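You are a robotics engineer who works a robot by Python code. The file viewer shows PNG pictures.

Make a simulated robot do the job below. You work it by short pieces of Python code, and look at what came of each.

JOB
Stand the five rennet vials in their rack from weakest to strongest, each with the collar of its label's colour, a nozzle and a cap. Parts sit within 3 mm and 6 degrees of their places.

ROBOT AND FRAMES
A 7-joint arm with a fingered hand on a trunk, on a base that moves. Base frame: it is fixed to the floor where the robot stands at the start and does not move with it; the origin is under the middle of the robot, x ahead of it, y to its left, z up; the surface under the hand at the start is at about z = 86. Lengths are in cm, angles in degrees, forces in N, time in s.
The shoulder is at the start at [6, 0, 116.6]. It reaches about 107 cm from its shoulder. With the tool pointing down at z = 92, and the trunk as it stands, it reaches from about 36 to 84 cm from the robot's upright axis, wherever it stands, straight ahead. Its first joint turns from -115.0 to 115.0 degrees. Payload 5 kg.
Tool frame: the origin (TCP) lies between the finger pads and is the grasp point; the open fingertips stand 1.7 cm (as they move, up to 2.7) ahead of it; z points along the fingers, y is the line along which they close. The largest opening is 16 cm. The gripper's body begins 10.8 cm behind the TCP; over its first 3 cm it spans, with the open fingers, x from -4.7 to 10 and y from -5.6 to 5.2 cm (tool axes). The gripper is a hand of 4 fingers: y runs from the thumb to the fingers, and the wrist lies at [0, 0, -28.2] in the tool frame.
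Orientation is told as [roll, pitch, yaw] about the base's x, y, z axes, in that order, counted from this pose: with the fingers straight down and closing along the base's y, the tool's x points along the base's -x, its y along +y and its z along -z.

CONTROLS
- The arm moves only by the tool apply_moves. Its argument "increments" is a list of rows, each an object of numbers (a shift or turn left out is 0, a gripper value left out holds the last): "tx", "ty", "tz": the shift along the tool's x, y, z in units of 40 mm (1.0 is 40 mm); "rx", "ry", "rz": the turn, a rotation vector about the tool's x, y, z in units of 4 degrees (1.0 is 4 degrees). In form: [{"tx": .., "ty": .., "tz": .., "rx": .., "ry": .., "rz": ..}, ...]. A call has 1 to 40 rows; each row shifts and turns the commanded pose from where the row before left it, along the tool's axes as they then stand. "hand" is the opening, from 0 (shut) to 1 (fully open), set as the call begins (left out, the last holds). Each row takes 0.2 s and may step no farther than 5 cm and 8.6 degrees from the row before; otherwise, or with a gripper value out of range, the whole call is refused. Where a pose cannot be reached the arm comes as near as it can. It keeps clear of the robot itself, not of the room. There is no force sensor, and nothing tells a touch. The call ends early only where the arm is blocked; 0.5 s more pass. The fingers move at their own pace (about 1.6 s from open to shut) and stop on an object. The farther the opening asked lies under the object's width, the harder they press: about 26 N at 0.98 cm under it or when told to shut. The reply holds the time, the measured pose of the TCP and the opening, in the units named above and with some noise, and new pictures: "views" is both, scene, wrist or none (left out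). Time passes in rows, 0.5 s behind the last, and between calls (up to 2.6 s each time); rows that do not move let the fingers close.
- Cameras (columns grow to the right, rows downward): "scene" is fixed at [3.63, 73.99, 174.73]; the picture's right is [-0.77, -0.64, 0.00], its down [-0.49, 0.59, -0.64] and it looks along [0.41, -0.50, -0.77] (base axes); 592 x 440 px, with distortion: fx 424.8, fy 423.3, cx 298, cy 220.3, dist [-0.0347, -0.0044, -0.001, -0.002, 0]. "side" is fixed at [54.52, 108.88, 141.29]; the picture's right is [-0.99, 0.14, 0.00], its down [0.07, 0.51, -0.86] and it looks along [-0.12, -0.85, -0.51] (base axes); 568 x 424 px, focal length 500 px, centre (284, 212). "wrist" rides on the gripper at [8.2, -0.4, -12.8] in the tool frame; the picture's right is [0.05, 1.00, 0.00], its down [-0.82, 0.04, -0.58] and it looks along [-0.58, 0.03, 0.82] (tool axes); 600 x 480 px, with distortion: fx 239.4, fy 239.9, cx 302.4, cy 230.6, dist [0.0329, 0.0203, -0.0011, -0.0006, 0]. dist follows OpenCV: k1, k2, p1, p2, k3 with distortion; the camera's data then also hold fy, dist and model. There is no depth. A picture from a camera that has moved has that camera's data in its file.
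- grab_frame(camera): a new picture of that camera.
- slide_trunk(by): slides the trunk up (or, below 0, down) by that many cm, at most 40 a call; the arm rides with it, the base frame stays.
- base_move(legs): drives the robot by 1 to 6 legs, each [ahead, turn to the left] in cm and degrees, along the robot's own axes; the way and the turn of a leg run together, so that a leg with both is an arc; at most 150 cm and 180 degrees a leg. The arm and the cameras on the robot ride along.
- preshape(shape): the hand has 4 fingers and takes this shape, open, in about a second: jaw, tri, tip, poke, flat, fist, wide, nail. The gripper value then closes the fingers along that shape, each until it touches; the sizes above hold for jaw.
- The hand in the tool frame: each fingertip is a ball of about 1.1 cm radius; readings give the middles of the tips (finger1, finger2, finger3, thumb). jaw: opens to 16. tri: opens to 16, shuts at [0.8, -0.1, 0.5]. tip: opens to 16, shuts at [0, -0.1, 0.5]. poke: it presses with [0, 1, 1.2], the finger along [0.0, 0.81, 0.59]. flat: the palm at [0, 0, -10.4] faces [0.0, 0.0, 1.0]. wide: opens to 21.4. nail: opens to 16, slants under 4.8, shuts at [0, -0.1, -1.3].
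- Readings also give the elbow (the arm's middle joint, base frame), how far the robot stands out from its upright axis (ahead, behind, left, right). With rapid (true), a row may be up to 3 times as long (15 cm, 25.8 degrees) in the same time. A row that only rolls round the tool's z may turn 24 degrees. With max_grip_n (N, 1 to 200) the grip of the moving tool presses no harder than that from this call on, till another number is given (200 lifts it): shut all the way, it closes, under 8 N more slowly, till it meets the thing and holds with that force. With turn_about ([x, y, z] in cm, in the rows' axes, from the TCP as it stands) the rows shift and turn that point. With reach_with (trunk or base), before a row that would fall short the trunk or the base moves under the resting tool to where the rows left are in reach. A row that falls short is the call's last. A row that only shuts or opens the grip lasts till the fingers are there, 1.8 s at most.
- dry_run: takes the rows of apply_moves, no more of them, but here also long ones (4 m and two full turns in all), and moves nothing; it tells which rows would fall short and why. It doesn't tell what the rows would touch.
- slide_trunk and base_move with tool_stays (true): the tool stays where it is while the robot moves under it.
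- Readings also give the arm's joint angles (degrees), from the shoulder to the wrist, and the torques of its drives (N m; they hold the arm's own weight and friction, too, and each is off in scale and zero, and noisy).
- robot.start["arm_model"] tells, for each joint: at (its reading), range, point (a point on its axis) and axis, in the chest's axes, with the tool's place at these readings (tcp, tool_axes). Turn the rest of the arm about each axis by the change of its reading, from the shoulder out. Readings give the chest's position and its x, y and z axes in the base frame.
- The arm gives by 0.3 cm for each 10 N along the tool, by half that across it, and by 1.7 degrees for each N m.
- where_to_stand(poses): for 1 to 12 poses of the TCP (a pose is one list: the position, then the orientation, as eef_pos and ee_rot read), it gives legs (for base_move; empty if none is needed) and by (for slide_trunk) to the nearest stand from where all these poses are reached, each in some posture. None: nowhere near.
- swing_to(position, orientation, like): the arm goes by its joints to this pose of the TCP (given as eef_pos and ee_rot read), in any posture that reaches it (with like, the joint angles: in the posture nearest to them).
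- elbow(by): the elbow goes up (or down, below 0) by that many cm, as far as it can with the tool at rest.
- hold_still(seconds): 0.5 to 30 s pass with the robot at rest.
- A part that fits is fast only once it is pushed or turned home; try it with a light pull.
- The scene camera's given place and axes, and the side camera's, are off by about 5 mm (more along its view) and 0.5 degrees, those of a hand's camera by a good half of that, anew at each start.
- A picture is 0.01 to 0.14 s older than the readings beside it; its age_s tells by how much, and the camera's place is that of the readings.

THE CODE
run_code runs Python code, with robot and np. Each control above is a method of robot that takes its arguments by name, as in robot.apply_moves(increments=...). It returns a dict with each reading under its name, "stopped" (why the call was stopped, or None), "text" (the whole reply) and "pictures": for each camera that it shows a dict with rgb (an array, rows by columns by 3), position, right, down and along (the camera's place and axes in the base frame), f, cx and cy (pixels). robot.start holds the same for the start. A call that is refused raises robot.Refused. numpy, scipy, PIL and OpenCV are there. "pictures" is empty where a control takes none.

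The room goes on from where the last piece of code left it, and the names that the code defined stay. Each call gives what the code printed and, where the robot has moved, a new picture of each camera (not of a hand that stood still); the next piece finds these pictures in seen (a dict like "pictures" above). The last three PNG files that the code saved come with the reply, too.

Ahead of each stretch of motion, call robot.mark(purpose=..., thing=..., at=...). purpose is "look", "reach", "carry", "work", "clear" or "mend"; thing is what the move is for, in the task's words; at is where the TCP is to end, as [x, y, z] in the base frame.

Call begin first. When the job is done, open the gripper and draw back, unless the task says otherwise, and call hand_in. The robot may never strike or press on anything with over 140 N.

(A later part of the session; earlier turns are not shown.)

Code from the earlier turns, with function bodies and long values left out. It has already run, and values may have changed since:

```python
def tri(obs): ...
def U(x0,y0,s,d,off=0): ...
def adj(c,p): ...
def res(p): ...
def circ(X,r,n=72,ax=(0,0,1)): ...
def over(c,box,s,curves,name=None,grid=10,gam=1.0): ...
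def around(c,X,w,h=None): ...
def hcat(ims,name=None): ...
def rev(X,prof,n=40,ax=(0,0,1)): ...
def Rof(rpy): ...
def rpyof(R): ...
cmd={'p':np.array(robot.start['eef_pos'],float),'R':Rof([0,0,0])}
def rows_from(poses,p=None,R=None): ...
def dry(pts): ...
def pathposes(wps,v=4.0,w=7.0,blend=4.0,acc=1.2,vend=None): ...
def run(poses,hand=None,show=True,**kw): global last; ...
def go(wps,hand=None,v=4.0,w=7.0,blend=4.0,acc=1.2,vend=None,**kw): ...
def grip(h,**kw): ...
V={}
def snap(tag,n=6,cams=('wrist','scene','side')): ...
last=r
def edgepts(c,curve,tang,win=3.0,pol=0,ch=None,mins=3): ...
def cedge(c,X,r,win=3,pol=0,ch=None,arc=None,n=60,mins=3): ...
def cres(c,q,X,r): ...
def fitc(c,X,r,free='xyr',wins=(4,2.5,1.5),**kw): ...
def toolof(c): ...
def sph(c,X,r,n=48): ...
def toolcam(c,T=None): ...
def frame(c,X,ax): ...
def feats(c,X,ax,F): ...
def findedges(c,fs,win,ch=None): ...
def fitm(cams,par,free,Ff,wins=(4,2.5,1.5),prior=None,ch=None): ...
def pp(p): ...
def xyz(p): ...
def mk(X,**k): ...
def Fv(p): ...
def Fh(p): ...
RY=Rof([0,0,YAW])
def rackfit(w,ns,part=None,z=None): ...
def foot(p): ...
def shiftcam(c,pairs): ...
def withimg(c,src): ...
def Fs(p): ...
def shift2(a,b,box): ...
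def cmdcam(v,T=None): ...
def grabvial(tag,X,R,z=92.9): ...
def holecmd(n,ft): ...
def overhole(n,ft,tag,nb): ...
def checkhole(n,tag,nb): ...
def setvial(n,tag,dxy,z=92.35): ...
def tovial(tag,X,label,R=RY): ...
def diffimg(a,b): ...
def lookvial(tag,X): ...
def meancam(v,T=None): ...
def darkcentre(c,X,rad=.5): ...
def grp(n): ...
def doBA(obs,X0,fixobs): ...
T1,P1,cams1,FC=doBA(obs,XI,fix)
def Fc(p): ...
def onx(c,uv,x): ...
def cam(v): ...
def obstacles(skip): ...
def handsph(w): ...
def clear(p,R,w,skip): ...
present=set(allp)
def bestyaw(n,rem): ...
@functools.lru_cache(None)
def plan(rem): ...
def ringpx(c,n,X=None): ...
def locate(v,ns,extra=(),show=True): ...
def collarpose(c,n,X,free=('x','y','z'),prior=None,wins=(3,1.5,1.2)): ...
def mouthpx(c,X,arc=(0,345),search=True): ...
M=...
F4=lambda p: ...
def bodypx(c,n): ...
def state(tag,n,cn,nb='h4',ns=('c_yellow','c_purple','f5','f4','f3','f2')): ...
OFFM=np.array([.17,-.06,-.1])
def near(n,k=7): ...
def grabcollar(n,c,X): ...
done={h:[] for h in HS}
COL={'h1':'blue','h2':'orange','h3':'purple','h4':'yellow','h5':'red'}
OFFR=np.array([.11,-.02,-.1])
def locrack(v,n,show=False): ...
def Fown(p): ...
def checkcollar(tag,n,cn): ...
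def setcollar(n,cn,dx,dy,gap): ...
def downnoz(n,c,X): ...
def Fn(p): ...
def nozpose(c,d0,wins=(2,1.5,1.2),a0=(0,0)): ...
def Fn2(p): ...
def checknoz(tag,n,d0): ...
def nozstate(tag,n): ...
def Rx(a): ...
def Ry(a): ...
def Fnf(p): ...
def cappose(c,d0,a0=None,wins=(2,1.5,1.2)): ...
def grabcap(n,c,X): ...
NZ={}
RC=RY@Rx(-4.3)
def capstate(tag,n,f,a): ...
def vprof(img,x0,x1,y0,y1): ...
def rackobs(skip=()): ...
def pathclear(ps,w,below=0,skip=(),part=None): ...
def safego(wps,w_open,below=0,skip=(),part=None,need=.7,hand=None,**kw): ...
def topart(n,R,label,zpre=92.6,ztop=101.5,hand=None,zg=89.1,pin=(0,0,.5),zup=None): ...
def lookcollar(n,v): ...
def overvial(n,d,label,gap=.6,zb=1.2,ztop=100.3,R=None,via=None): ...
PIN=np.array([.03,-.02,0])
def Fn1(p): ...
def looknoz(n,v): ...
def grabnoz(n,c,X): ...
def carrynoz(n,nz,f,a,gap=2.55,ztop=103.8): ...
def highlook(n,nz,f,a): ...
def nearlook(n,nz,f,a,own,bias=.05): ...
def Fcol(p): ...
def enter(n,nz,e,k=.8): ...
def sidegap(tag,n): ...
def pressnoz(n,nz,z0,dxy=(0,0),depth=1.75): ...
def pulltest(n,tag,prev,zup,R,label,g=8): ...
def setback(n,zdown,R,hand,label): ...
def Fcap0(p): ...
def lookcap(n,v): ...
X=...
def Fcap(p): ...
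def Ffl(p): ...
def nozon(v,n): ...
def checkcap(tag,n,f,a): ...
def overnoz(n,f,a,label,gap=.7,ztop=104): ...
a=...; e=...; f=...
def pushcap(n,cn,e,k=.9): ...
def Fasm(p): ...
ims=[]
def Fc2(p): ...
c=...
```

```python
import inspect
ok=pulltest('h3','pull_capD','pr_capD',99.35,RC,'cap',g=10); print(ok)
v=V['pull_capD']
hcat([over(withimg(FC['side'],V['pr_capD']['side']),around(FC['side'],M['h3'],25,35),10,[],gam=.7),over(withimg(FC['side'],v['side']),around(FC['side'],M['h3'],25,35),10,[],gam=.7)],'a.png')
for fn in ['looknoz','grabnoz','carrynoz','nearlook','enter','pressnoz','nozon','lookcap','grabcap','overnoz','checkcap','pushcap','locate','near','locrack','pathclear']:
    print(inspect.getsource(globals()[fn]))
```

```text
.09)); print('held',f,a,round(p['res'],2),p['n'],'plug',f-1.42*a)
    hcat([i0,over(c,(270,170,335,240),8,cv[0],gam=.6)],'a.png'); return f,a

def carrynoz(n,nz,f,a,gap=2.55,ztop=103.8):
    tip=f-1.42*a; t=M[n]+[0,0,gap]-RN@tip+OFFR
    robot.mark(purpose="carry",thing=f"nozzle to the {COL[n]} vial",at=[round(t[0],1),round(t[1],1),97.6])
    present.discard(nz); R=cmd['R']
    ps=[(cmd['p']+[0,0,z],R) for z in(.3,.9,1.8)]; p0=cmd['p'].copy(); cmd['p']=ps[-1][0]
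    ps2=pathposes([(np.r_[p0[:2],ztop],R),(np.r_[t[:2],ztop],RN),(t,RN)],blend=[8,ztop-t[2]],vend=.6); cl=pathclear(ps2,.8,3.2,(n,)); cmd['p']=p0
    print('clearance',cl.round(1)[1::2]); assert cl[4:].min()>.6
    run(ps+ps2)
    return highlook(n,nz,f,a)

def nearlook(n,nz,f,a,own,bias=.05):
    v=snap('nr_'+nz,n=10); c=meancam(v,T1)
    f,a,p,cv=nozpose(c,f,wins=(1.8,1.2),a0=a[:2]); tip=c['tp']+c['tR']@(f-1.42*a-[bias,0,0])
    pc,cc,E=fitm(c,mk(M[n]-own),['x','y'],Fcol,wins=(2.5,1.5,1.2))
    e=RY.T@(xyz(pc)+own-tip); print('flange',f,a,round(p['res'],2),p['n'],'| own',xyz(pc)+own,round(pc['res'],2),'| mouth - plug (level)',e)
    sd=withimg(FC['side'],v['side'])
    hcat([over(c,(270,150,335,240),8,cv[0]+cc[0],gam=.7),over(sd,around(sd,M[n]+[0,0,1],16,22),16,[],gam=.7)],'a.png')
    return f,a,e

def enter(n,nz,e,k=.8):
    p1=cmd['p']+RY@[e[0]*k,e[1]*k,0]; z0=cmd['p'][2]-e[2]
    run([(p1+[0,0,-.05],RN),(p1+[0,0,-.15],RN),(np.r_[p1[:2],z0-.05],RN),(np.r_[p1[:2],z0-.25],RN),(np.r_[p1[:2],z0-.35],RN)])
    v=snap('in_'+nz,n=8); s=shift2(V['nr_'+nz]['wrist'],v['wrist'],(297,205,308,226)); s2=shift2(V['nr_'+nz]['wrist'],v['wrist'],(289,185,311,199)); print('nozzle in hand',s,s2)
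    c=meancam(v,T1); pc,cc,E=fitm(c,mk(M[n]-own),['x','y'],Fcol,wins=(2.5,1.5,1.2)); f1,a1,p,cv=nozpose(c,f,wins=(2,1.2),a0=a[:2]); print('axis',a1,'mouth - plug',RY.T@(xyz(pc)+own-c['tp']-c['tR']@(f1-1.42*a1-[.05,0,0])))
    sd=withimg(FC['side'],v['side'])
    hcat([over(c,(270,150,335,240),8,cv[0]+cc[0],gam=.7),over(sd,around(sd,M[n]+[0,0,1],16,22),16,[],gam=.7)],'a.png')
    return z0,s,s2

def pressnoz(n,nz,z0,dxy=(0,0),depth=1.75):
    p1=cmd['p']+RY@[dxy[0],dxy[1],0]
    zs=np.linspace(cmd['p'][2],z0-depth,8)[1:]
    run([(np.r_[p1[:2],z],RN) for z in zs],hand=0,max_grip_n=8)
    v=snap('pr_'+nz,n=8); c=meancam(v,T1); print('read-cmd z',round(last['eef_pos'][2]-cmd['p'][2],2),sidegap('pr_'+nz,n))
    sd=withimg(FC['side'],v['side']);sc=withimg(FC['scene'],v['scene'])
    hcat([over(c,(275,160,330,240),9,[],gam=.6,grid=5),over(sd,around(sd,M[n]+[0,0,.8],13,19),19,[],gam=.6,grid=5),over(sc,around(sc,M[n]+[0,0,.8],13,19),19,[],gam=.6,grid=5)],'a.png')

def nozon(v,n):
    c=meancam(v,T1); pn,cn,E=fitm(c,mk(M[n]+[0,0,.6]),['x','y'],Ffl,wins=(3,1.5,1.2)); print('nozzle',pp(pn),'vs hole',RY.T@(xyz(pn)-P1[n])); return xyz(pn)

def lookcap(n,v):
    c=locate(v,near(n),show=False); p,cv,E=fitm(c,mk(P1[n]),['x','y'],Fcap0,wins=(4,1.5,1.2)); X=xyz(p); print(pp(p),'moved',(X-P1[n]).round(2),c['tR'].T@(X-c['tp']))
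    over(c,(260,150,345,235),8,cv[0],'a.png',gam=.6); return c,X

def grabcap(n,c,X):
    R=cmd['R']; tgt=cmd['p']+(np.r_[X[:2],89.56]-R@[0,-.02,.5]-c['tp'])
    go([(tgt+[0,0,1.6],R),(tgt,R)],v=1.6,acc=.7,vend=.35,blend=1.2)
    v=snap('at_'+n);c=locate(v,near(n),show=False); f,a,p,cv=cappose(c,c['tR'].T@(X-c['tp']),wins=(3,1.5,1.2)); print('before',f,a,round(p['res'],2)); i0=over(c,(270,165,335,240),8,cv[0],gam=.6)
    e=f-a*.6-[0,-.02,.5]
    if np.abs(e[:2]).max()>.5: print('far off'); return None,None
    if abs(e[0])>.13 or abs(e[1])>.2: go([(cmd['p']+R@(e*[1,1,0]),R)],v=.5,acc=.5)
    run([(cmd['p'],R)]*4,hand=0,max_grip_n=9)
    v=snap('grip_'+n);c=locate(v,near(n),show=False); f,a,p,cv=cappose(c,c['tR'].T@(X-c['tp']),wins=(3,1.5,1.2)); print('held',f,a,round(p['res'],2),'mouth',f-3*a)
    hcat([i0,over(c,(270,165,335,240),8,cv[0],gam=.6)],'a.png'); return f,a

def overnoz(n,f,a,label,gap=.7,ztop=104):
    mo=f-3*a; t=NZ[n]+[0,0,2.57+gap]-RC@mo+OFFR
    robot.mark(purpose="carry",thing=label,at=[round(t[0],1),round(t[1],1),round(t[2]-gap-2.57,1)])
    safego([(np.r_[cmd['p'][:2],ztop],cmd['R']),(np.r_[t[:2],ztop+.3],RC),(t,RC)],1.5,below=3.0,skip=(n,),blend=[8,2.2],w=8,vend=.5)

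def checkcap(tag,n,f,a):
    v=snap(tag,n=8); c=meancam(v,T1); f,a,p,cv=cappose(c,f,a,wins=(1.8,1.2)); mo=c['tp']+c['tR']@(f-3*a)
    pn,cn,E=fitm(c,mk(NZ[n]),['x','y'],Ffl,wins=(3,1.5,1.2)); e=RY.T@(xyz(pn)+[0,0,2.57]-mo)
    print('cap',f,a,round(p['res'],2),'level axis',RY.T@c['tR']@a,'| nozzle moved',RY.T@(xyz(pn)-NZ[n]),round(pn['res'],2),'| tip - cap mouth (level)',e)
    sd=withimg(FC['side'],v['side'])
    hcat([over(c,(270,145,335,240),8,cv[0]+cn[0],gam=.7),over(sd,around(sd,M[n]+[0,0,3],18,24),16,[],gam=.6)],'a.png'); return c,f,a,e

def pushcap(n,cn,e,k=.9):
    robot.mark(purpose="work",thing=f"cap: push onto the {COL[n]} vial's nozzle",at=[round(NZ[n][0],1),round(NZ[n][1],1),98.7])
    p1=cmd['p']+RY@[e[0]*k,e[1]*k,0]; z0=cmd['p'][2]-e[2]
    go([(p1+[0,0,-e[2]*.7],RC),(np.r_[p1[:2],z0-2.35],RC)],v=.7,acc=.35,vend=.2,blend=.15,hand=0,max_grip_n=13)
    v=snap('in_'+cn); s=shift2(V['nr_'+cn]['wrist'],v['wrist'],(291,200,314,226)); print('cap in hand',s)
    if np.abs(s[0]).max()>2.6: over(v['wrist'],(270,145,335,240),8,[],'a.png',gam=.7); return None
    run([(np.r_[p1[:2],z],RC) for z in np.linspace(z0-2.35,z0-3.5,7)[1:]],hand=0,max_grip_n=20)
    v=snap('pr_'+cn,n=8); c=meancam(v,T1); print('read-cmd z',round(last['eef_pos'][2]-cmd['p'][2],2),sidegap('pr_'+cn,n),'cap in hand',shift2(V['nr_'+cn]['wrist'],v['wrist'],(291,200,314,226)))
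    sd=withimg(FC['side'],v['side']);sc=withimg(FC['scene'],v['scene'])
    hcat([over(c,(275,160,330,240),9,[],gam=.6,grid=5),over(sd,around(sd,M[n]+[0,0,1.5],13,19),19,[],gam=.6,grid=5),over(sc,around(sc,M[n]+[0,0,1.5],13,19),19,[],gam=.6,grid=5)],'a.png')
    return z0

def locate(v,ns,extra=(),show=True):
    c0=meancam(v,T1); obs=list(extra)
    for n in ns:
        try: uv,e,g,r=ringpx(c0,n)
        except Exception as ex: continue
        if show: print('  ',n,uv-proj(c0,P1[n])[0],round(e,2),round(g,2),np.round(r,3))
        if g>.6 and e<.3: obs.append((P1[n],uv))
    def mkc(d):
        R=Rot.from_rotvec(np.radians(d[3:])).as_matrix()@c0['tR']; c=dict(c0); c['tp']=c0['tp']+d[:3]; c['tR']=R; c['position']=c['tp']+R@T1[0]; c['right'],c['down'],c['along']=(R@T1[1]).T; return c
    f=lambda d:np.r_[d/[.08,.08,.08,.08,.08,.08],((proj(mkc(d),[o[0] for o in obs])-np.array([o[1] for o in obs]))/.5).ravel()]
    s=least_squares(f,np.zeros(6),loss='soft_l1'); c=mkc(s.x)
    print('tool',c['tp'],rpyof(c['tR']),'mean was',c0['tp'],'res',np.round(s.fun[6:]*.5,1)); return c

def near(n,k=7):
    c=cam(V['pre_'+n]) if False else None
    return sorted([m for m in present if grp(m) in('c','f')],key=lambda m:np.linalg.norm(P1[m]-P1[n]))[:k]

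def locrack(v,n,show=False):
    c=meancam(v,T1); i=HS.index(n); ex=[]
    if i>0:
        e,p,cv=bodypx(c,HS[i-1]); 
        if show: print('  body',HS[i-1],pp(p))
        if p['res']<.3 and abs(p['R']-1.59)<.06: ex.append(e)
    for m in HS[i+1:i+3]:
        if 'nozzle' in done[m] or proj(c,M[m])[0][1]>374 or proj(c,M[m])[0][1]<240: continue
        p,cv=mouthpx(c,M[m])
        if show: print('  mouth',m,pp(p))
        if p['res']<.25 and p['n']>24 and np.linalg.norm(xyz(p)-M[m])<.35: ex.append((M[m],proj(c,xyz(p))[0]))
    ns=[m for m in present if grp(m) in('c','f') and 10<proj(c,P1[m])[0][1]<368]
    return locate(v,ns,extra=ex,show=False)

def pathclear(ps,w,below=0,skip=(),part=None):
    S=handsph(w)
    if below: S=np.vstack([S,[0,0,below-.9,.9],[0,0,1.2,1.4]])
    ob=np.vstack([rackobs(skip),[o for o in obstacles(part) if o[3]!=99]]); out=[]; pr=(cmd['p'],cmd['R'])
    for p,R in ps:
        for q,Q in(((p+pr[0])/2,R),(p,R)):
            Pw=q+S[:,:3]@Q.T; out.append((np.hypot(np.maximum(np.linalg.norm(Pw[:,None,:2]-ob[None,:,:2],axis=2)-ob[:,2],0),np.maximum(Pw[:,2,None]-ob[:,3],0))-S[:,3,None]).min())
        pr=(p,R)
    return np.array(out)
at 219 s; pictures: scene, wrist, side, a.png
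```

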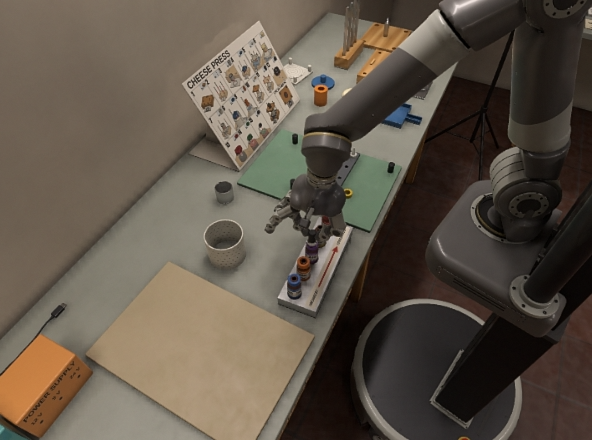

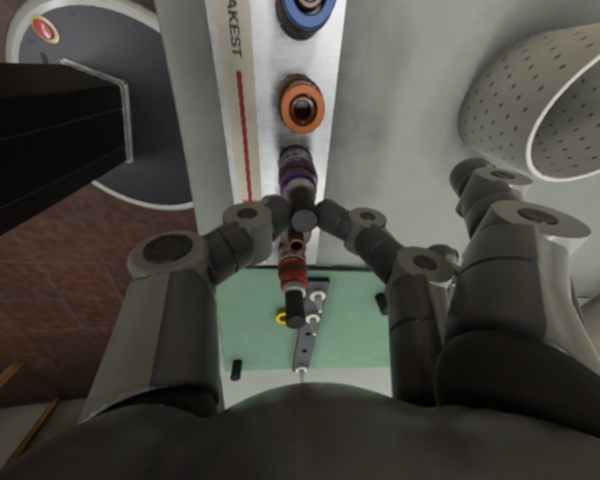

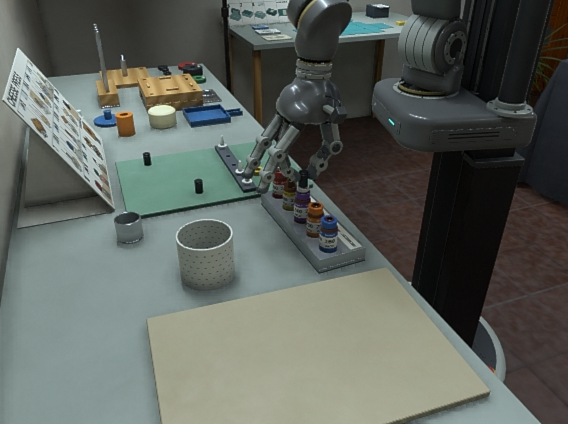

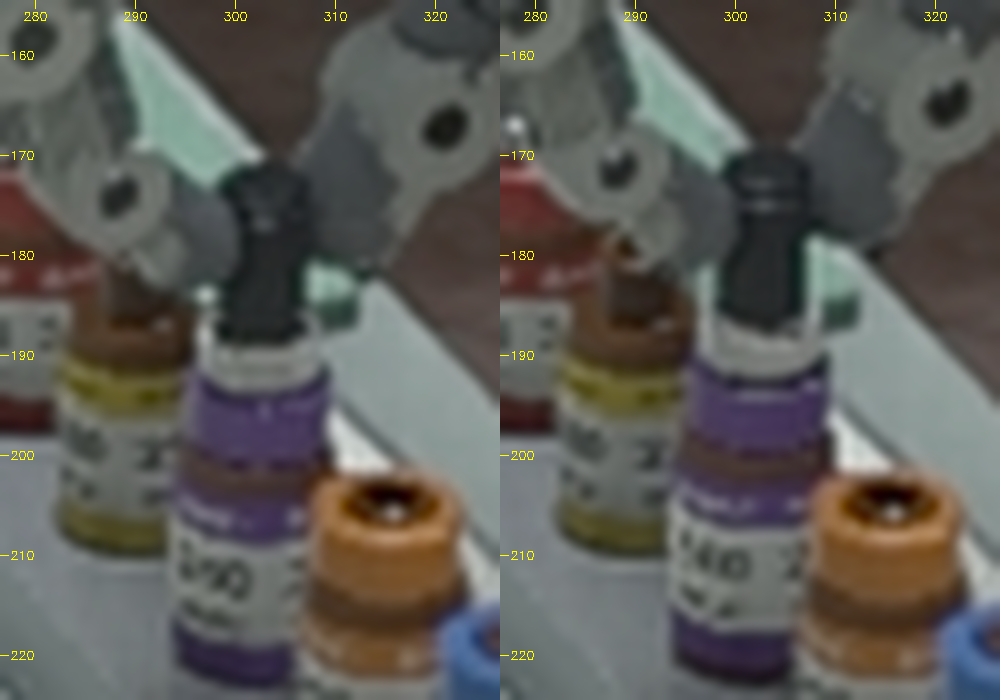

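```python
print(ok)
setback('h3',98.75,RC,4.1,'cap on the purple vial')
v=snap('rel_capD'); done['h3'].append('cap')
hcat([over(v['wrist'],(270,140,335,240),7,[],gam=.7),over(withimg(FC['side'],v['side']),around(FC['side'],M['h3'],25,35),10,[],gam=.7)],'a.png')
print(P1['c_yellow'],PIN,OFFM,OFFR)
```

```text
True
3 rows t 220.3 cmd [39.319 25.649 98.75 ] [  4.3   0.  -73.6] read [39.14, 25.49, 98.91] [4.4, 0.2, -73.6] w 1.42 stop None 
   tips [-0.03, 1.7, 0.56] [0.04, -1.82, 0.33] tq [-0.12, -16.34, -0.29, -4.24, 0.19, -0.29, -0.05] q [-28.1, 10.8, 11.3, 128.2, -17.4, 43.4, 16.2]
1 rows t 221.8 cmd [39.319 25.649 98.75 ] [  4.3   0.  -73.6] read [39.08, 25.56, 98.62] [4.4, 0.2, -73.6] w 4.06 stop None 
   tips [0.01, 3.11, 0.58] [-0.01, -3.34, 0.44] tq [-0.46, -18.55, -0.21, -5.05, 0.16, -0.33, 0.01] q [-28.1, 11.0, 11.3, 128.3, -17.3, 43.2, 16.3]
[45.794  0.85  88.436] [ 0.03 -0.02  0.  ] [ 0.17 -0.06 -0.1 ] [ 0.11 -0.02 -0.1 ]
at 222 s; pictures: scene, wrist, side, a.png
```

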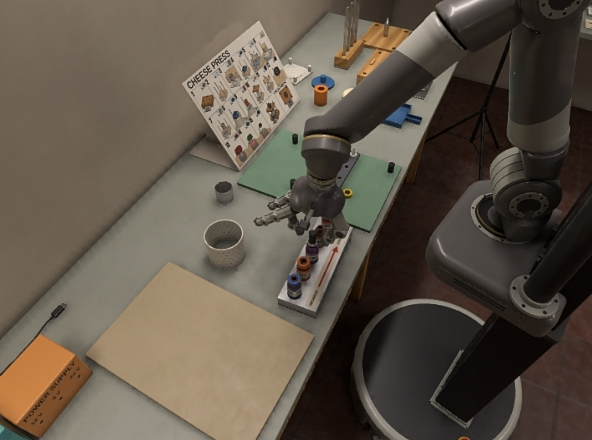

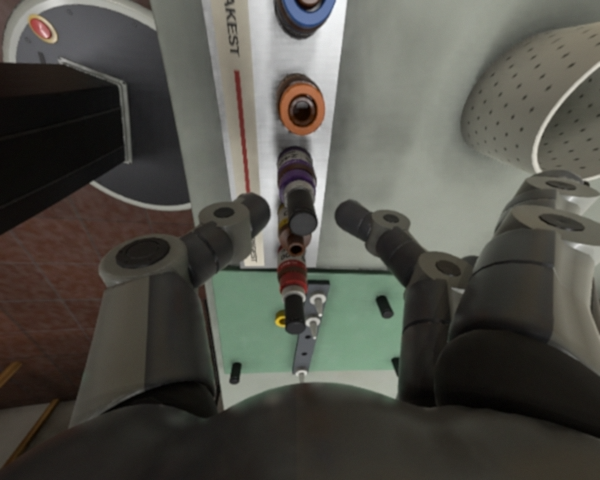

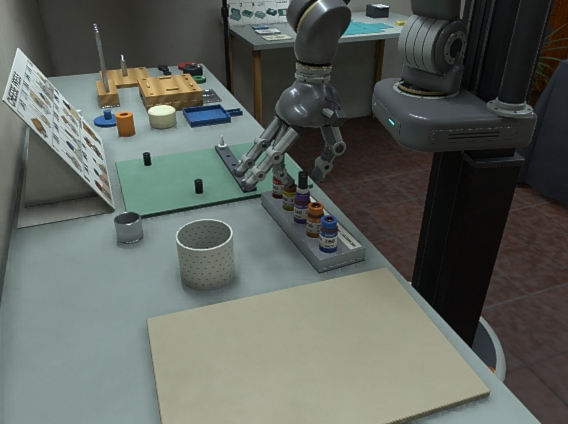

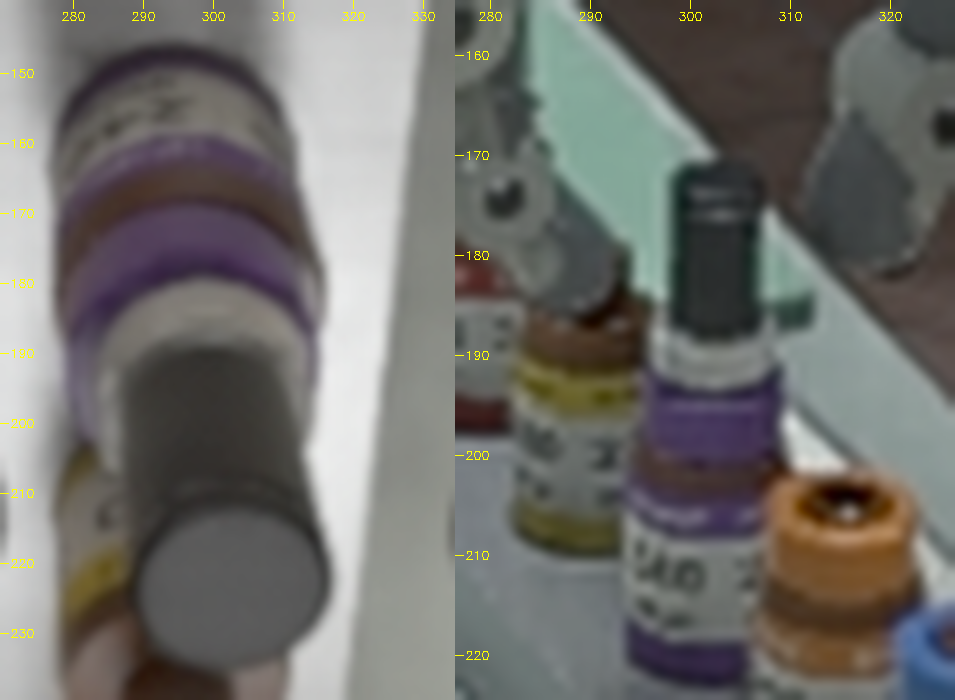

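```python
X=P1['c_yellow']
sv=dict(cmd)
for yaw in [-200,-190,-185,-180,-175,-170,-163,-150,-130,-110,-90,-73.6,-50,-30,-10,0,10,20]:
    R=Rof([0,0,yaw]); p=np.r_[X[:2],89.1]; cmd['p'],cmd['R']=p,R
    print(yaw,[round(pathclear([(p,R)],w,0,(),'c_yellow').min(),2) for w in(4.1,2.3)])
cmd.update(sv)
print(np.array(obstacles('c_yellow')).round(2)[:40])
```

```text
-200 [np.float64(-0.16), np.float64(0.3)]
-190 [np.float64(0.33), np.float64(0.67)]
-185 [np.float64(0.6), np.float64(0.87)]
-180 [np.float64(0.88), np.float64(1.08)]
-175 [np.float64(0.57), np.float64(0.57)]
-170 [np.float64(-0.08), np.float64(-0.08)]
-163 [np.float64(-0.2), np.float64(-0.2)]
-150 [np.float64(-0.2), np.float64(-0.2)]
-130 [np.float64(-0.2), np.float64(-0.2)]
-110 [np.float64(-0.74), np.float64(-0.16)]
-90 [np.float64(-0.85), np.float64(-0.38)]
-73.6 [np.float64(-1.37), np.float64(-1.36)]
-50 [np.float64(-0.84), np.float64(-0.49)]
-30 [np.float64(-0.32), np.float64(0.09)]
-10 [np.float64(-0.35), np.float64(-0.35)]
0 [np.float64(-0.71), np.float64(-0.71)]
10 [np.float64(-0.47), np.float64(-0.47)]
20 [np.float64(-0.17), np.float64(-0.17)]
[[ 57.44 -40.77   6.5   88.5 ]
 [ 70.39 -37.72   3.5   90.5 ]
 [ 80.33 -31.73   2.2   92.5 ]
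 [ 73.    22.6    2.8   90.4 ]
 [ 57.9   36.4    4.8   94.4 ]
 [ 41.46 -15.67   0.8   90.2 ]
 [ 59.51   8.36   0.8   90.2 ]
 [ 53.66 -13.32   1.15  89.  ]
 [ 53.66 -13.32   0.5   90.3 ]
 [ 53.66 -13.32   0.35  91.6 ]
 [ 49.96   2.44   1.15  89.  ]
 [ 49.96   2.44   0.5   90.3 ]
 [ 49.96   2.44   0.35  91.6 ]
 [ 72.23  -7.72   0.8   90.2 ]
 [ 48.73   7.7    1.15  89.  ]
 [ 48.73   7.7    0.5   90.3 ]
 [ 48.73   7.7    0.35  91.6 ]
 [ 53.86 -14.16   1.55  88.25]
 [ 53.68 -13.38   1.55  88.25]
 [ 53.49 -12.6    1.55  88.25]
 [ 53.31 -11.81   1.55  88.25]
 [ 53.13 -11.03   1.55  88.25]
 [ 52.94 -10.25   1.55  88.25]
 [ 52.76  -9.47   1.55  88.25]
 [ 52.58  -8.68   1.55  88.25]
 [ 52.39  -7.9    1.55  88.25]
 [ 52.21  -7.12   1.55  88.25]
 [ 52.03  -6.33   1.55  88.25]
 [ 51.84  -5.55   1.55  88.25]
 [ 51.66  -4.77   1.55  88.25]
 [ 51.48  -3.98   1.55  88.25]
 [ 51.29  -3.2    1.55  88.25]
 [ 51.11  -2.42   1.55  88.25]
 [ 50.92  -1.63   1.55  88.25]
 [ 50.74  -0.85   1.55  88.25]
 [ 50.56  -0.07   1.55  88.25]
 [ 50.37   0.71   1.55  88.25]
 [ 50.19   1.5    1.55  88.25]
 [ 50.01   2.28   1.55  88.25]
 [ 49.82   3.06   1.55  88.25]]
at 222 s; pictures: none, as the robot has not moved
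```

```python
n='c_yellow'; R=Rof([0,0,-180])
X=P1[n]; t=(X-R@np.array([0,0,.5]))*[1,1,0]+OFFM
wps=[(np.r_[cmd['p'][:2],104.5],cmd['R']),(t+[0,0,102],R),(t+[0,0,93.4],R)]
ps=pathposes(wps,blend=[2.5,5],w=8,vend=.8); print(len(ps)); print(pathclear(ps,4.1,0,(),n).round(1)[1::2])
print(robot.dry_run(increments=rows_from(ps))['text'][:600])
```

```text
21
[1.  1.5 3.7 4.  4.3 4.9 3.8 3.3 3.1 2.5 2.4 2.9 3.9 5.3 6.3 7.  7.4 5.2 3.7 3.1 2.9]
every row is in reach
fingertips at the last pose, as now bent (base frame): [[48.7, -11.5, 94.5], [45.7, -2.4, 92.7], [42.7, -11.1, 94.2], [45.7, 4.0, 92.9]]
at 222 s; pictures: scene, wrist, side
```

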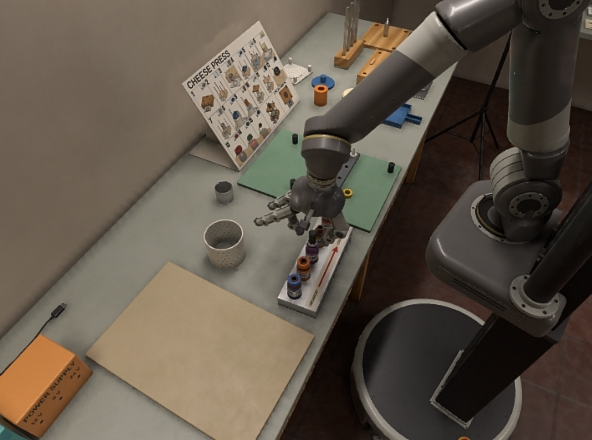

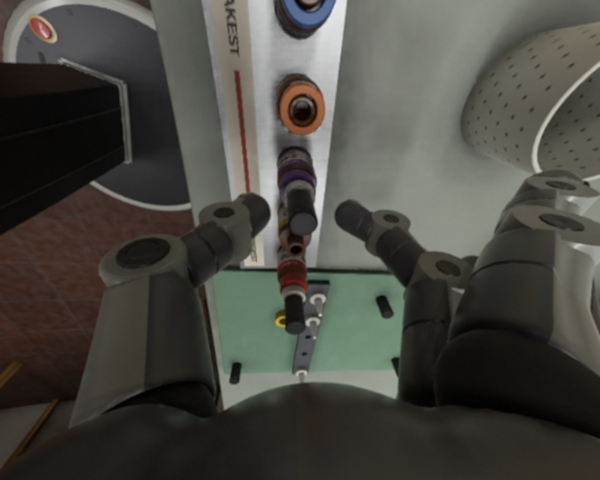

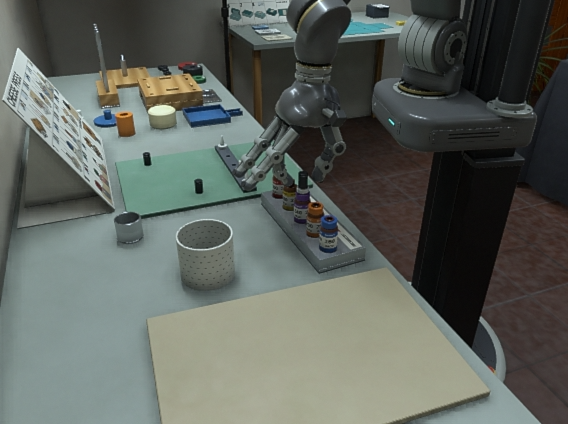

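```python
robot.mark(purpose="reach",thing="yellow collar",at=[round(X[0],1),round(X[1],1),89.1])
run(ps); v=snap('pre_'+n)
c,X=lookcollar(n,v)
```

```text
21 rows t 226.4 cmd [45.964  0.79  93.3  ] [   0.    0. -180.] read [45.77, 0.76, 93.04] [-0.1, 0.0, -179.9] w 4.1 stop None 
   tips [0.01, 3.11, 0.58] [-0.01, -3.34, 0.44] tq [-0.34, -20.66, -1.22, -3.56, 0.18, -0.24, 0.05] q [-11.5, 17.7, -11.4, 130.2, -3.2, 37.7, 75.4]
   c_yellow [0.393 1.793] 0.17 1.0 [1.393 0.851]
   f4 [0.013 1.85 ] 0.05 1.0 1.151
   f5 [-0.072  1.902] 0.07 0.88 1.155
   f1 [0.968 2.529] 0.08 0.83 1.161
tool [45.914  0.842 93.009] [  -0.034    0.021 -179.949] mean was [45.82   0.825 93.12 ] res [-0.2 -0.1  0.2  0.1  0.1 -0.  -0.1 -0.2]
[45.791  0.833 88.44 ] moved [-0.   -0.02  0.  ] [-0.125  0.012  4.569]
at 226 s; pictures: scene, wrist, side, a.png
```

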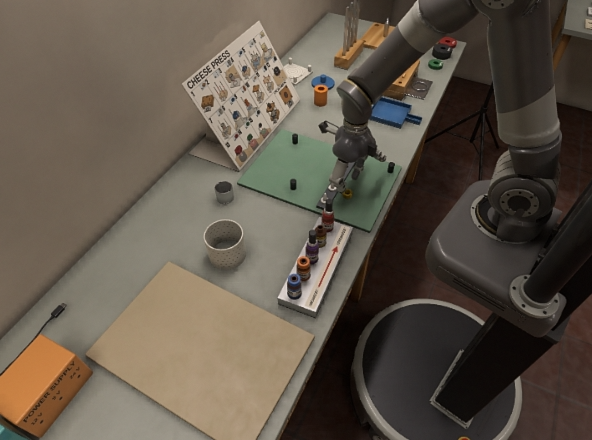

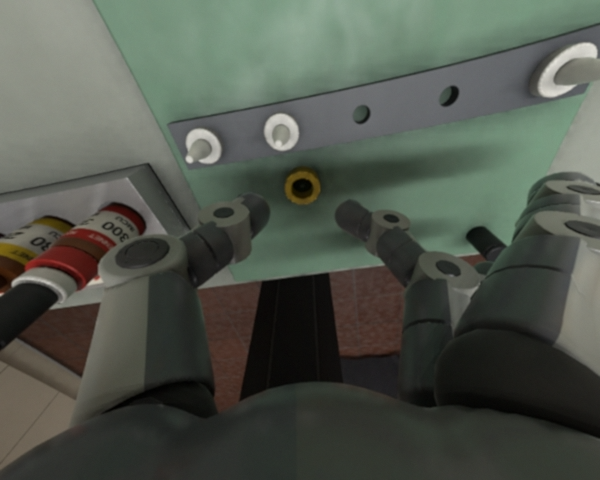

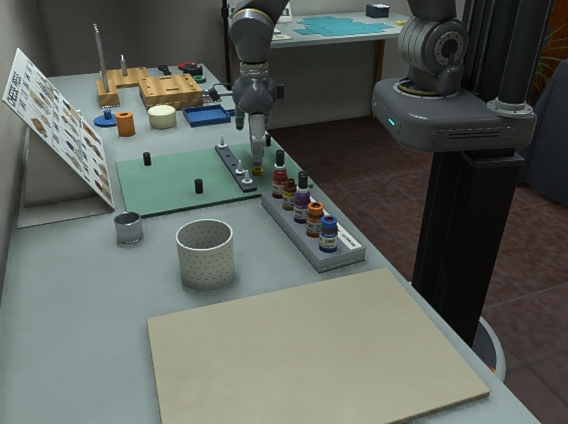

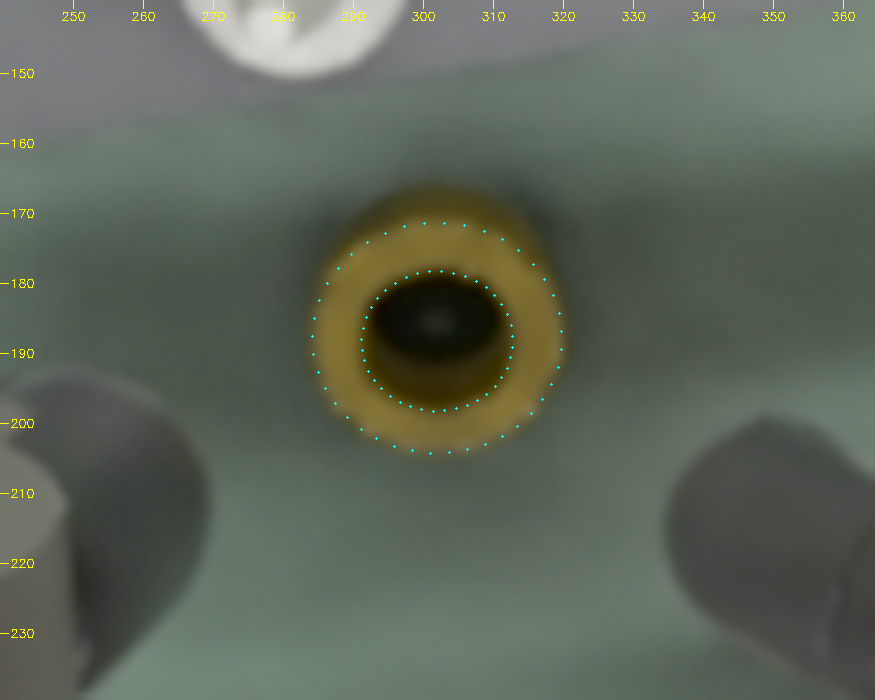

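```python
d=grabcollar(n,c,X)
```

```text
6 rows t 228.0 cmd [45.811  0.761 89.391] [   0.    0. -180.] read [45.58, 0.5, 89.24] [-0.2, 0.1, -180.0] w 4.1 stop None 
   tips [0.01, 3.11, 0.58] [-0.01, -3.34, 0.44] tq [-0.94, -21.06, -1.21, -3.28, 0.19, -0.25, 0.06] q [-10.1, 22.7, -10.1, 131.0, 0.9, 31.0, 74.9]
tool [45.686  0.655 89.256] [ -0.066   0.101 179.996] mean was [45.642  0.623 89.281] res [-0.1 -0.4  0.1  0.1 -0.1  0.1]
collar in tool [ 0.082 -0.187  0.816]
2 rows t 228.6 cmd [45.863  0.928 89.215] [   0.    0. -180.] read [45.63, 0.83, 89.09] [-0.1, 0.1, -180.0] w 4.1 stop None 
   tips [0.01, 3.11, 0.58] [-0.01, -3.34, 0.44] tq [-0.84, -21.01, -1.35, -3.13, 0.2, -0.22, 0.01] q [-10.4, 22.9, -10.1, 131.0, 0.9, 30.8, 75.3]
6 rows t 231.2 cmd [45.863  0.928 89.215] [   0.    0. -180.] read [45.63, 0.84, 89.11] [-0.1, 0.1, -179.9] w 2.23 stop None 
   tips [-0.01, 2.07, 0.61] [-0.07, -2.34, 0.46] tq [-0.54, -21.24, -1.5, -2.86, 0.16, -0.18, 0.0] q [-10.3, 22.9, -10.1, 131.0, 1.0, 30.9, 75.2]
tool [45.721  0.888 89.149] [  -0.023    0.084 -179.94 ] mean was [45.679  0.876 89.145] res [ 0.1  0.  -0.1 -0.1]
x=45.761 y=0.920 z=88.440 res=0.315 n=56.000 [ 0.038 -0.033  0.709]
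at 231 s; pictures: scene, wrist, side, a.png
```

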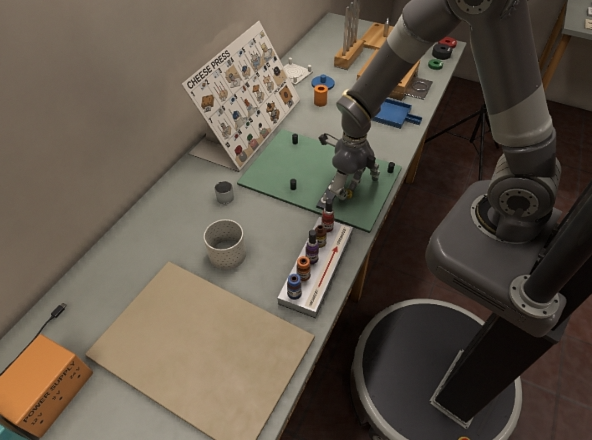

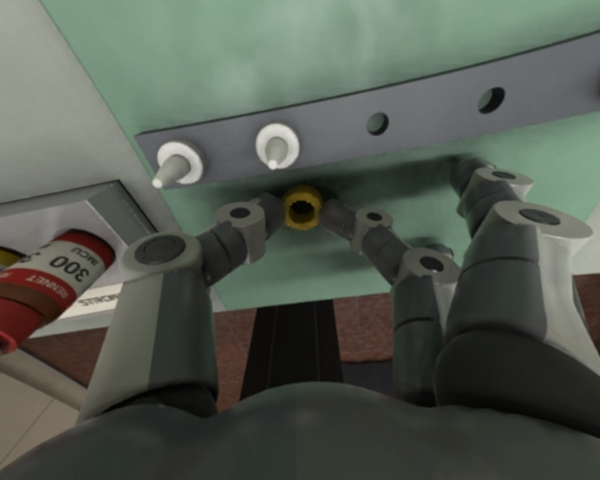

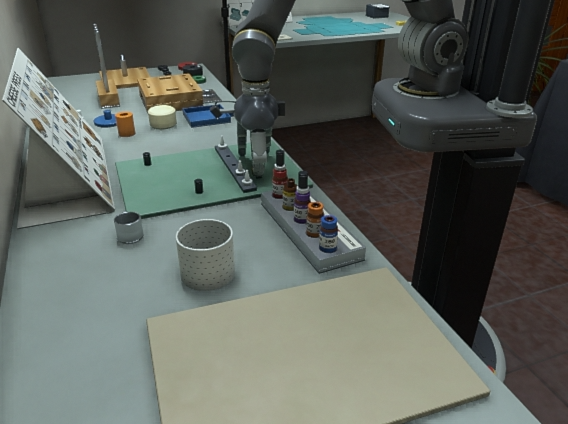

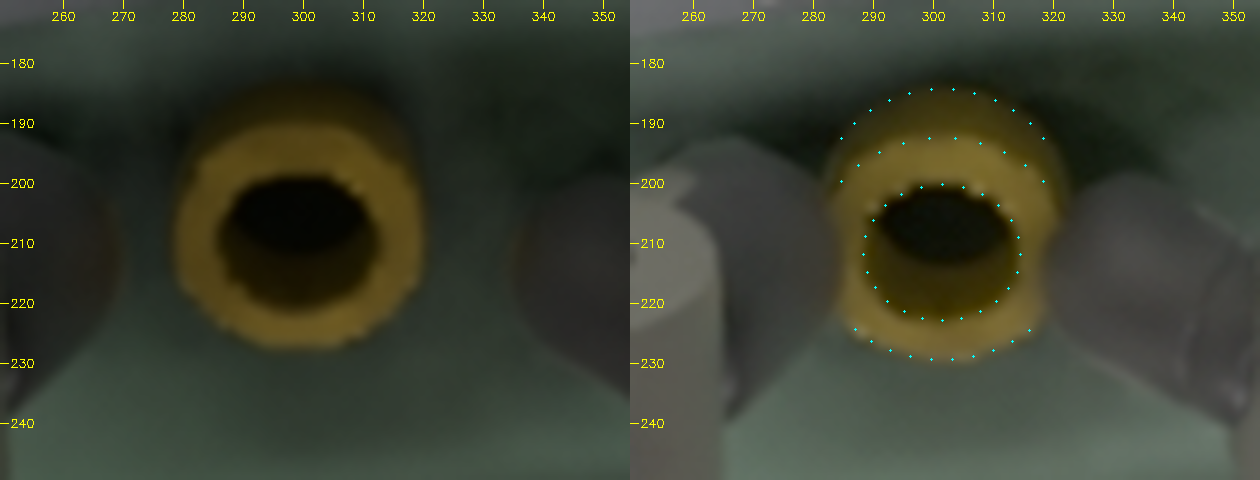

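```python
present.discard('c_yellow')
print(list(V)[-14:])
```

```text
['pr_f2', 'pull_f2', 'rel_f2', 'pre_capD', 'at_capD', 'grip_capD', 'nr_capD', 'in_capD', 'pr_capD', 'pull_capD', 'rel_capD', 'pre_c_yellow', 'at_c_yellow', 'grip_c_yellow']
at 231 s; pictures: none, as the robot has not moved
```

```python
def Fring(p): return [('c',1.39,-.3,110,250,16,0),('c',.51,0,0,345,24,1),('c',1.39,-1.5,-50,50,0,0)][:2]
ims=[]
for tag in ['rel_f2','nr_capD','rel_capD']:
    c=meancam(V[tag],T1); out={}
    cvs=[]
    for h in ['h1','h2','h4']:
        try:
            p,cv=mouthpx(c,M[h]); out[h]=xyz(p); cvs+=cv[0]; print(tag,h,pp(p),RY.T@(xyz(p)-M[h]))
        except Exception as ex: print(tag,h,ex)
    ims.append(over(c,(270,0,335,270),4,cvs,gam=.7))
hcat(ims,'a.png')
```

```text
rel_f2 h1 x=36.397 y=35.950 z=95.250 rb=0.510 res=0.000 n=1.000 [-0.048  0.233  0.   ]
rel_f2 h2 x=37.642 y=30.820 z=95.250 rb=0.544 res=0.134 n=31.000 [-0.003  0.012  0.   ]
rel_f2 h4 x=40.752 y=20.422 z=95.250 rb=0.477 res=0.091 n=31.000 [-0.077  0.022  0.   ]
nr_capD h1 x=36.484 y=36.328 z=95.250 rb=0.510 res=0.000 n=1.000 [0.29  0.423 0.   ]
nr_capD h2 x=37.803 y=30.470 z=95.250 rb=0.477 res=0.361 n=19.000 [-0.385  0.067  0.   ]
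nr_capD h4 x=40.276 y=21.010 z=95.250 rb=0.515 res=0.135 n=9.000 [ 0.621 -0.269  0.   ]
rel_capD h1 x=36.478 y=36.315 z=95.250 rb=0.510 res=0.000 n=1.000 [0.28  0.414 0.   ]
rel_capD h2 x=37.521 y=30.837 z=95.250 rb=0.554 res=0.136 n=31.000 [ 0.047 -0.099  0.   ]
rel_capD h4 x=40.653 y=20.456 z=95.250 rb=0.484 res=0.097 n=31.000 [-0.016 -0.064  0.   ]
at 231 s; pictures: a.png
```

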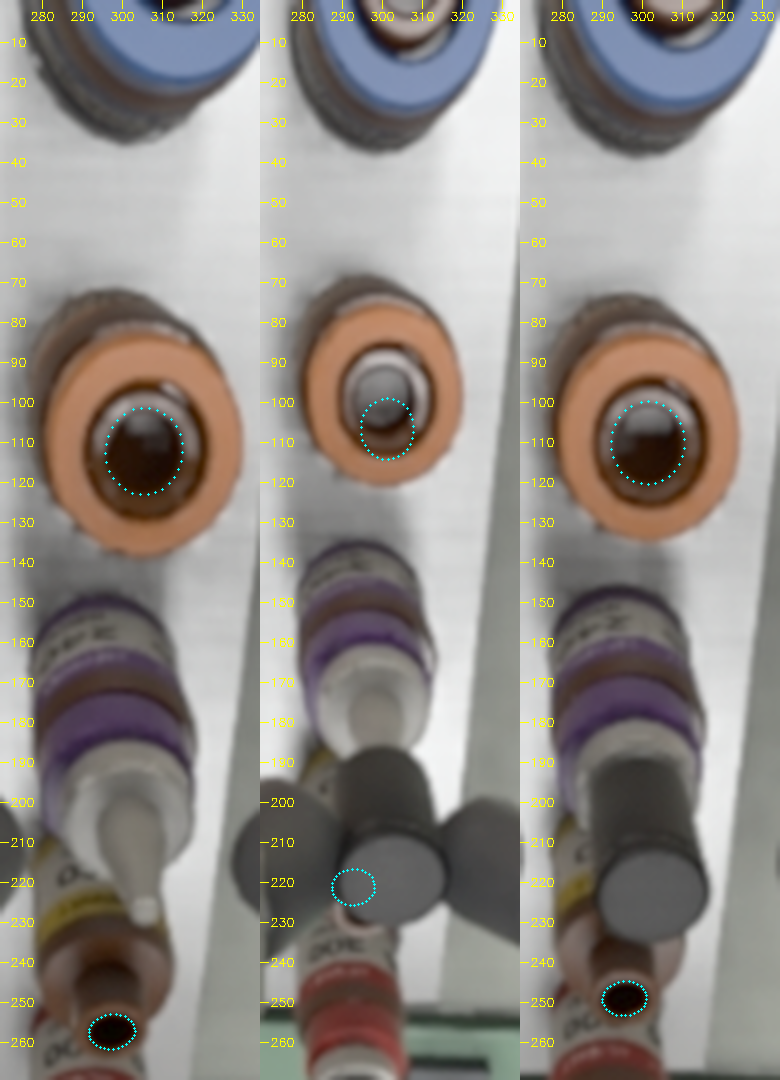

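```python
c=meancam(V['rel_capD'],T1)
p4,_=mouthpx(c,M['h4'])
Ftop=lambda p:[('c',p['R'],0,0,345,30,0)]
pt,cv,E=fitm(c,mk(np.r_[M['h3'][:2],99.05],R=.8),['x','y','R'],Ftop,wins=(4,2,1.2)); print(pp(pt))
TOP3=xyz(pt)-xyz(p4); print(RY.T@(xyz(pt)-M['h3']))
i0=over(c,(270,190,335,270),6,cv[0],gam=.7)
h='h4'; t=M[h]+[0,0,.6]-RY@(d+[0,0,1.2])+OFFR
wps=[(np.r_[cmd['p'][:2],103.5],cmd['R']),(np.r_[t[:2],104],RY),(t,RY)]
ps=pathposes(wps,blend=[7,3],w=8,vend=.5); print(len(ps),pathclear(ps,last['width'],d[2]+1.2,(h,)).round(1)[1::2])
hcat([i0],'a.png')
```

```text
x=39.250 y=25.398 z=99.050 R=0.840 res=0.114 n=28.000
[-0.201 -0.003 -3.8  ]
24 [1.3 2.2 3.1 5.7 7.9 7.6 7.1 6.4 5.6 4.7 4.  3.5 2.6 2.2 2.3 2.4 2.9 3.2 3.3 3.4 3.1 3.  2.7 2.6]
at 231 s; pictures: a.png
```

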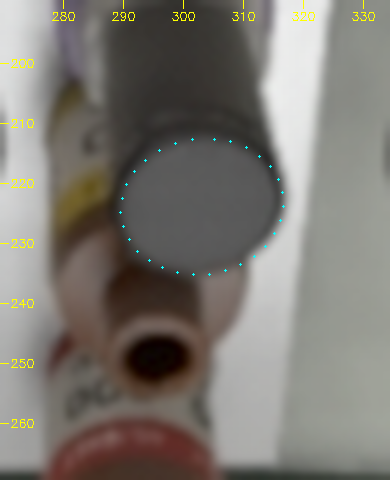

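```python
robot.mark(purpose="carry",thing="yellow collar to the yellow vial",at=[round(t[0],1),round(t[1],1),round(t[2]-1.8,1)])
run(ps)
v=snap('nr_'+n,n=8); c=meancam(v,T1)
pt,cv,E=fitm(c,mk(M['h4']+TOP3,R=.84),['x','y','R'],Ftop,wins=(5,2,1.2)); mo=xyz(pt)-TOP3; print(pp(pt),'mouth vs map',RY.T@(mo-M['h4']))
p,cv2=collarpose(c,n,c['tp']+c['tR']@d,('x','y'),wins=(2,1.2)); k=c['tR'].T@(xyz(p)-c['tp']); m=c['tR'].T@(mo-c['tp'])
print('mouth in tool',m,'collar',k,round(p['res'],2),'diff',m-k-[0,0,1.2])
hcat([over(c,(265,100,345,245),6,cv[0]+cv2[0]+rev(mo,[(.5,0),(.78,0),(1.59,-1.95)],24),gam=.6),over(c,(265,155,345,245),9,[],gam=.6)],'a.png')
```

```text
24 rows t 236.4 cmd [40.862 20.442 97.659] [  0.    0.  -73.6] read [40.66, 20.47, 97.7] [-0.1, 0.1, -73.8] w 2.24 stop None 
   tips [-0.01, 2.07, 0.61] [-0.07, -2.34, 0.46] tq [-0.28, -19.58, -0.32, -4.5, 0.26, -0.31, 0.03] q [-25.6, 12.2, 5.3, 128.1, -13.8, 46.2, 3.9]
x=39.322 y=25.446 z=99.050 R=0.855 res=0.184 n=27.000 mouth vs map [0.009 0.018 0.   ]
mouth in tool [0.073 0.003 2.406] collar [ 0.055 -0.021  0.709] 0.54 diff [0.019 0.024 0.497]
Traceback (most recent call last):
  File "code104", line 7, in <module>
    hcat([over(c,(265,100,345,245),6,cv[0]+cv2[0]+rev(mo,[(.5,0),(.78,0),(1.59,-1.95)],24),gam=.6),over(c,(265,155,345,245),9,[],gam=.6)],'a.png')
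          ~~~~^^^^^^^^^^^^^^^^^^^^^^^^^^^^^^^^^^^^^^^^^^^^^^^^^^^^^^^^^^^^^^^^^^^^^^^^^^^^^^^^^^^^
  File "code5", line 11, in over
    im=np.ascontiguousarray(crop(img,x0,y0,x1,y1,s,None,grid))
                            ~~~~^^^^^^^^^^^^^^^^^^^^^^^^^^^^^
  File "code2", line 13, in crop
    c=cv2.resize(c,None,fx=s,fy=s,interpolation=cv2.INTER_LANCZOS4)
      ^^^^^^^^^^
AttributeError: 'list' object has no attribute 'resize'
at 236 s; pictures: scene, wrist, side
```

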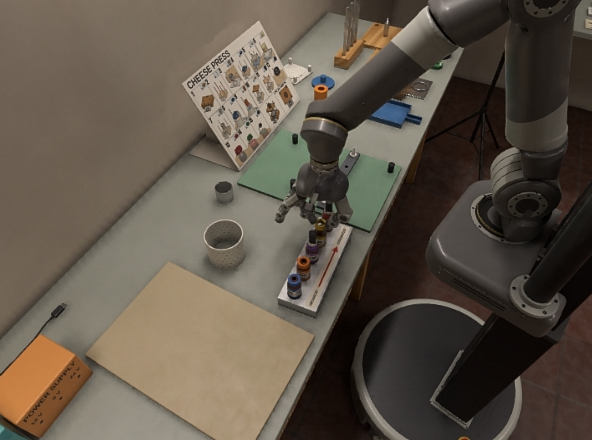

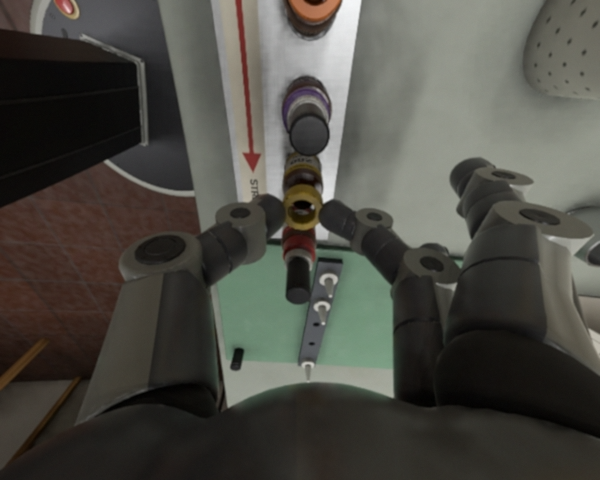

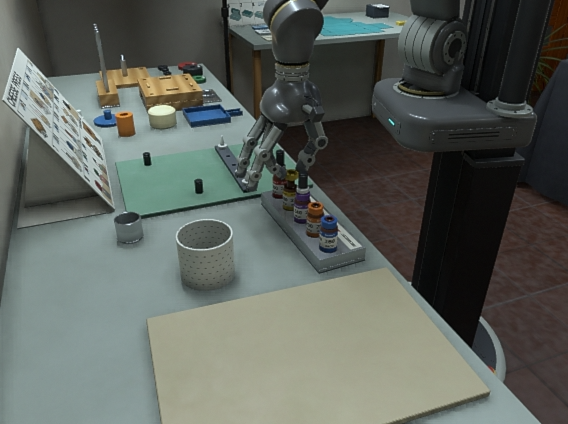

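```python
cvb=cv2
import cv2
hcat([over(c,(265,100,345,245),6,cv[0]+cvb[0]+rev(mo,[(.5,0),(.78,0),(1.59,-1.95)],24),gam=.6),over(c,(265,155,345,245),9,[],gam=.6)],'a.png')
```

```text
at 236 s; pictures: a.png
```

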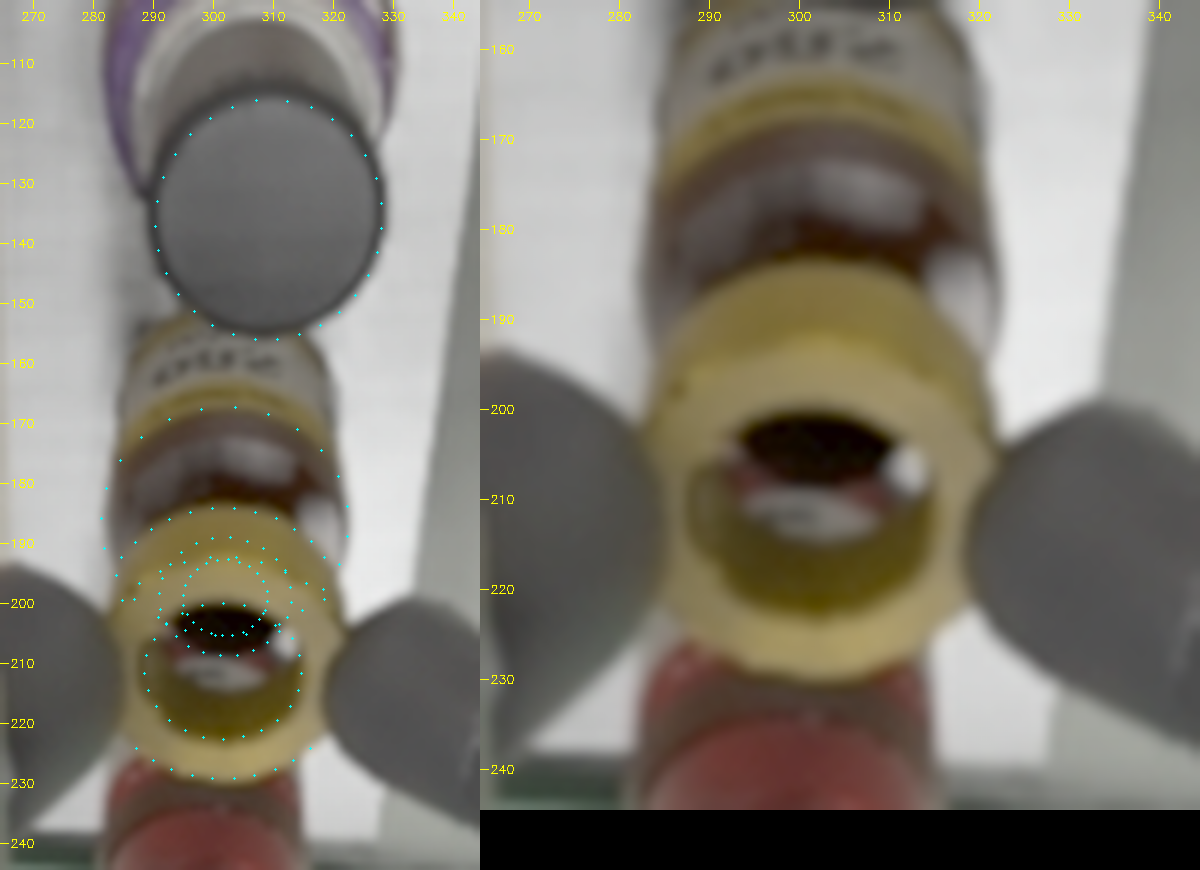

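```python
m,s=setcollar(h,n,.02,.04,.5)
```

```text
7 rows t 237.9 cmd [40.895 20.473 95.559] [  0.    0.  -73.6] read [40.75, 20.4, 95.6] [-0.1, 0.1, -73.8] w 2.28 stop None 
   tips [-0.02, 2.13, 0.58] [-0.06, -2.23, 0.33] tq [-0.75, -17.89, -0.16, -3.78, 0.24, -0.19, -0.03] q [-25.7, 14.7, 5.2, 128.7, -13.3, 42.6, 5.3]
tool [40.768 20.41  95.596] [  0.007   0.054 -73.734] mean was [40.771 20.438 95.558] res [-0.1  0.2  0.   0. ]
mouth in tool [ 0.093 -0.033  0.346] collar shift (array([1.36, 0.82]), 0.97)
at 238 s; pictures: scene, wrist, side, a.png
```

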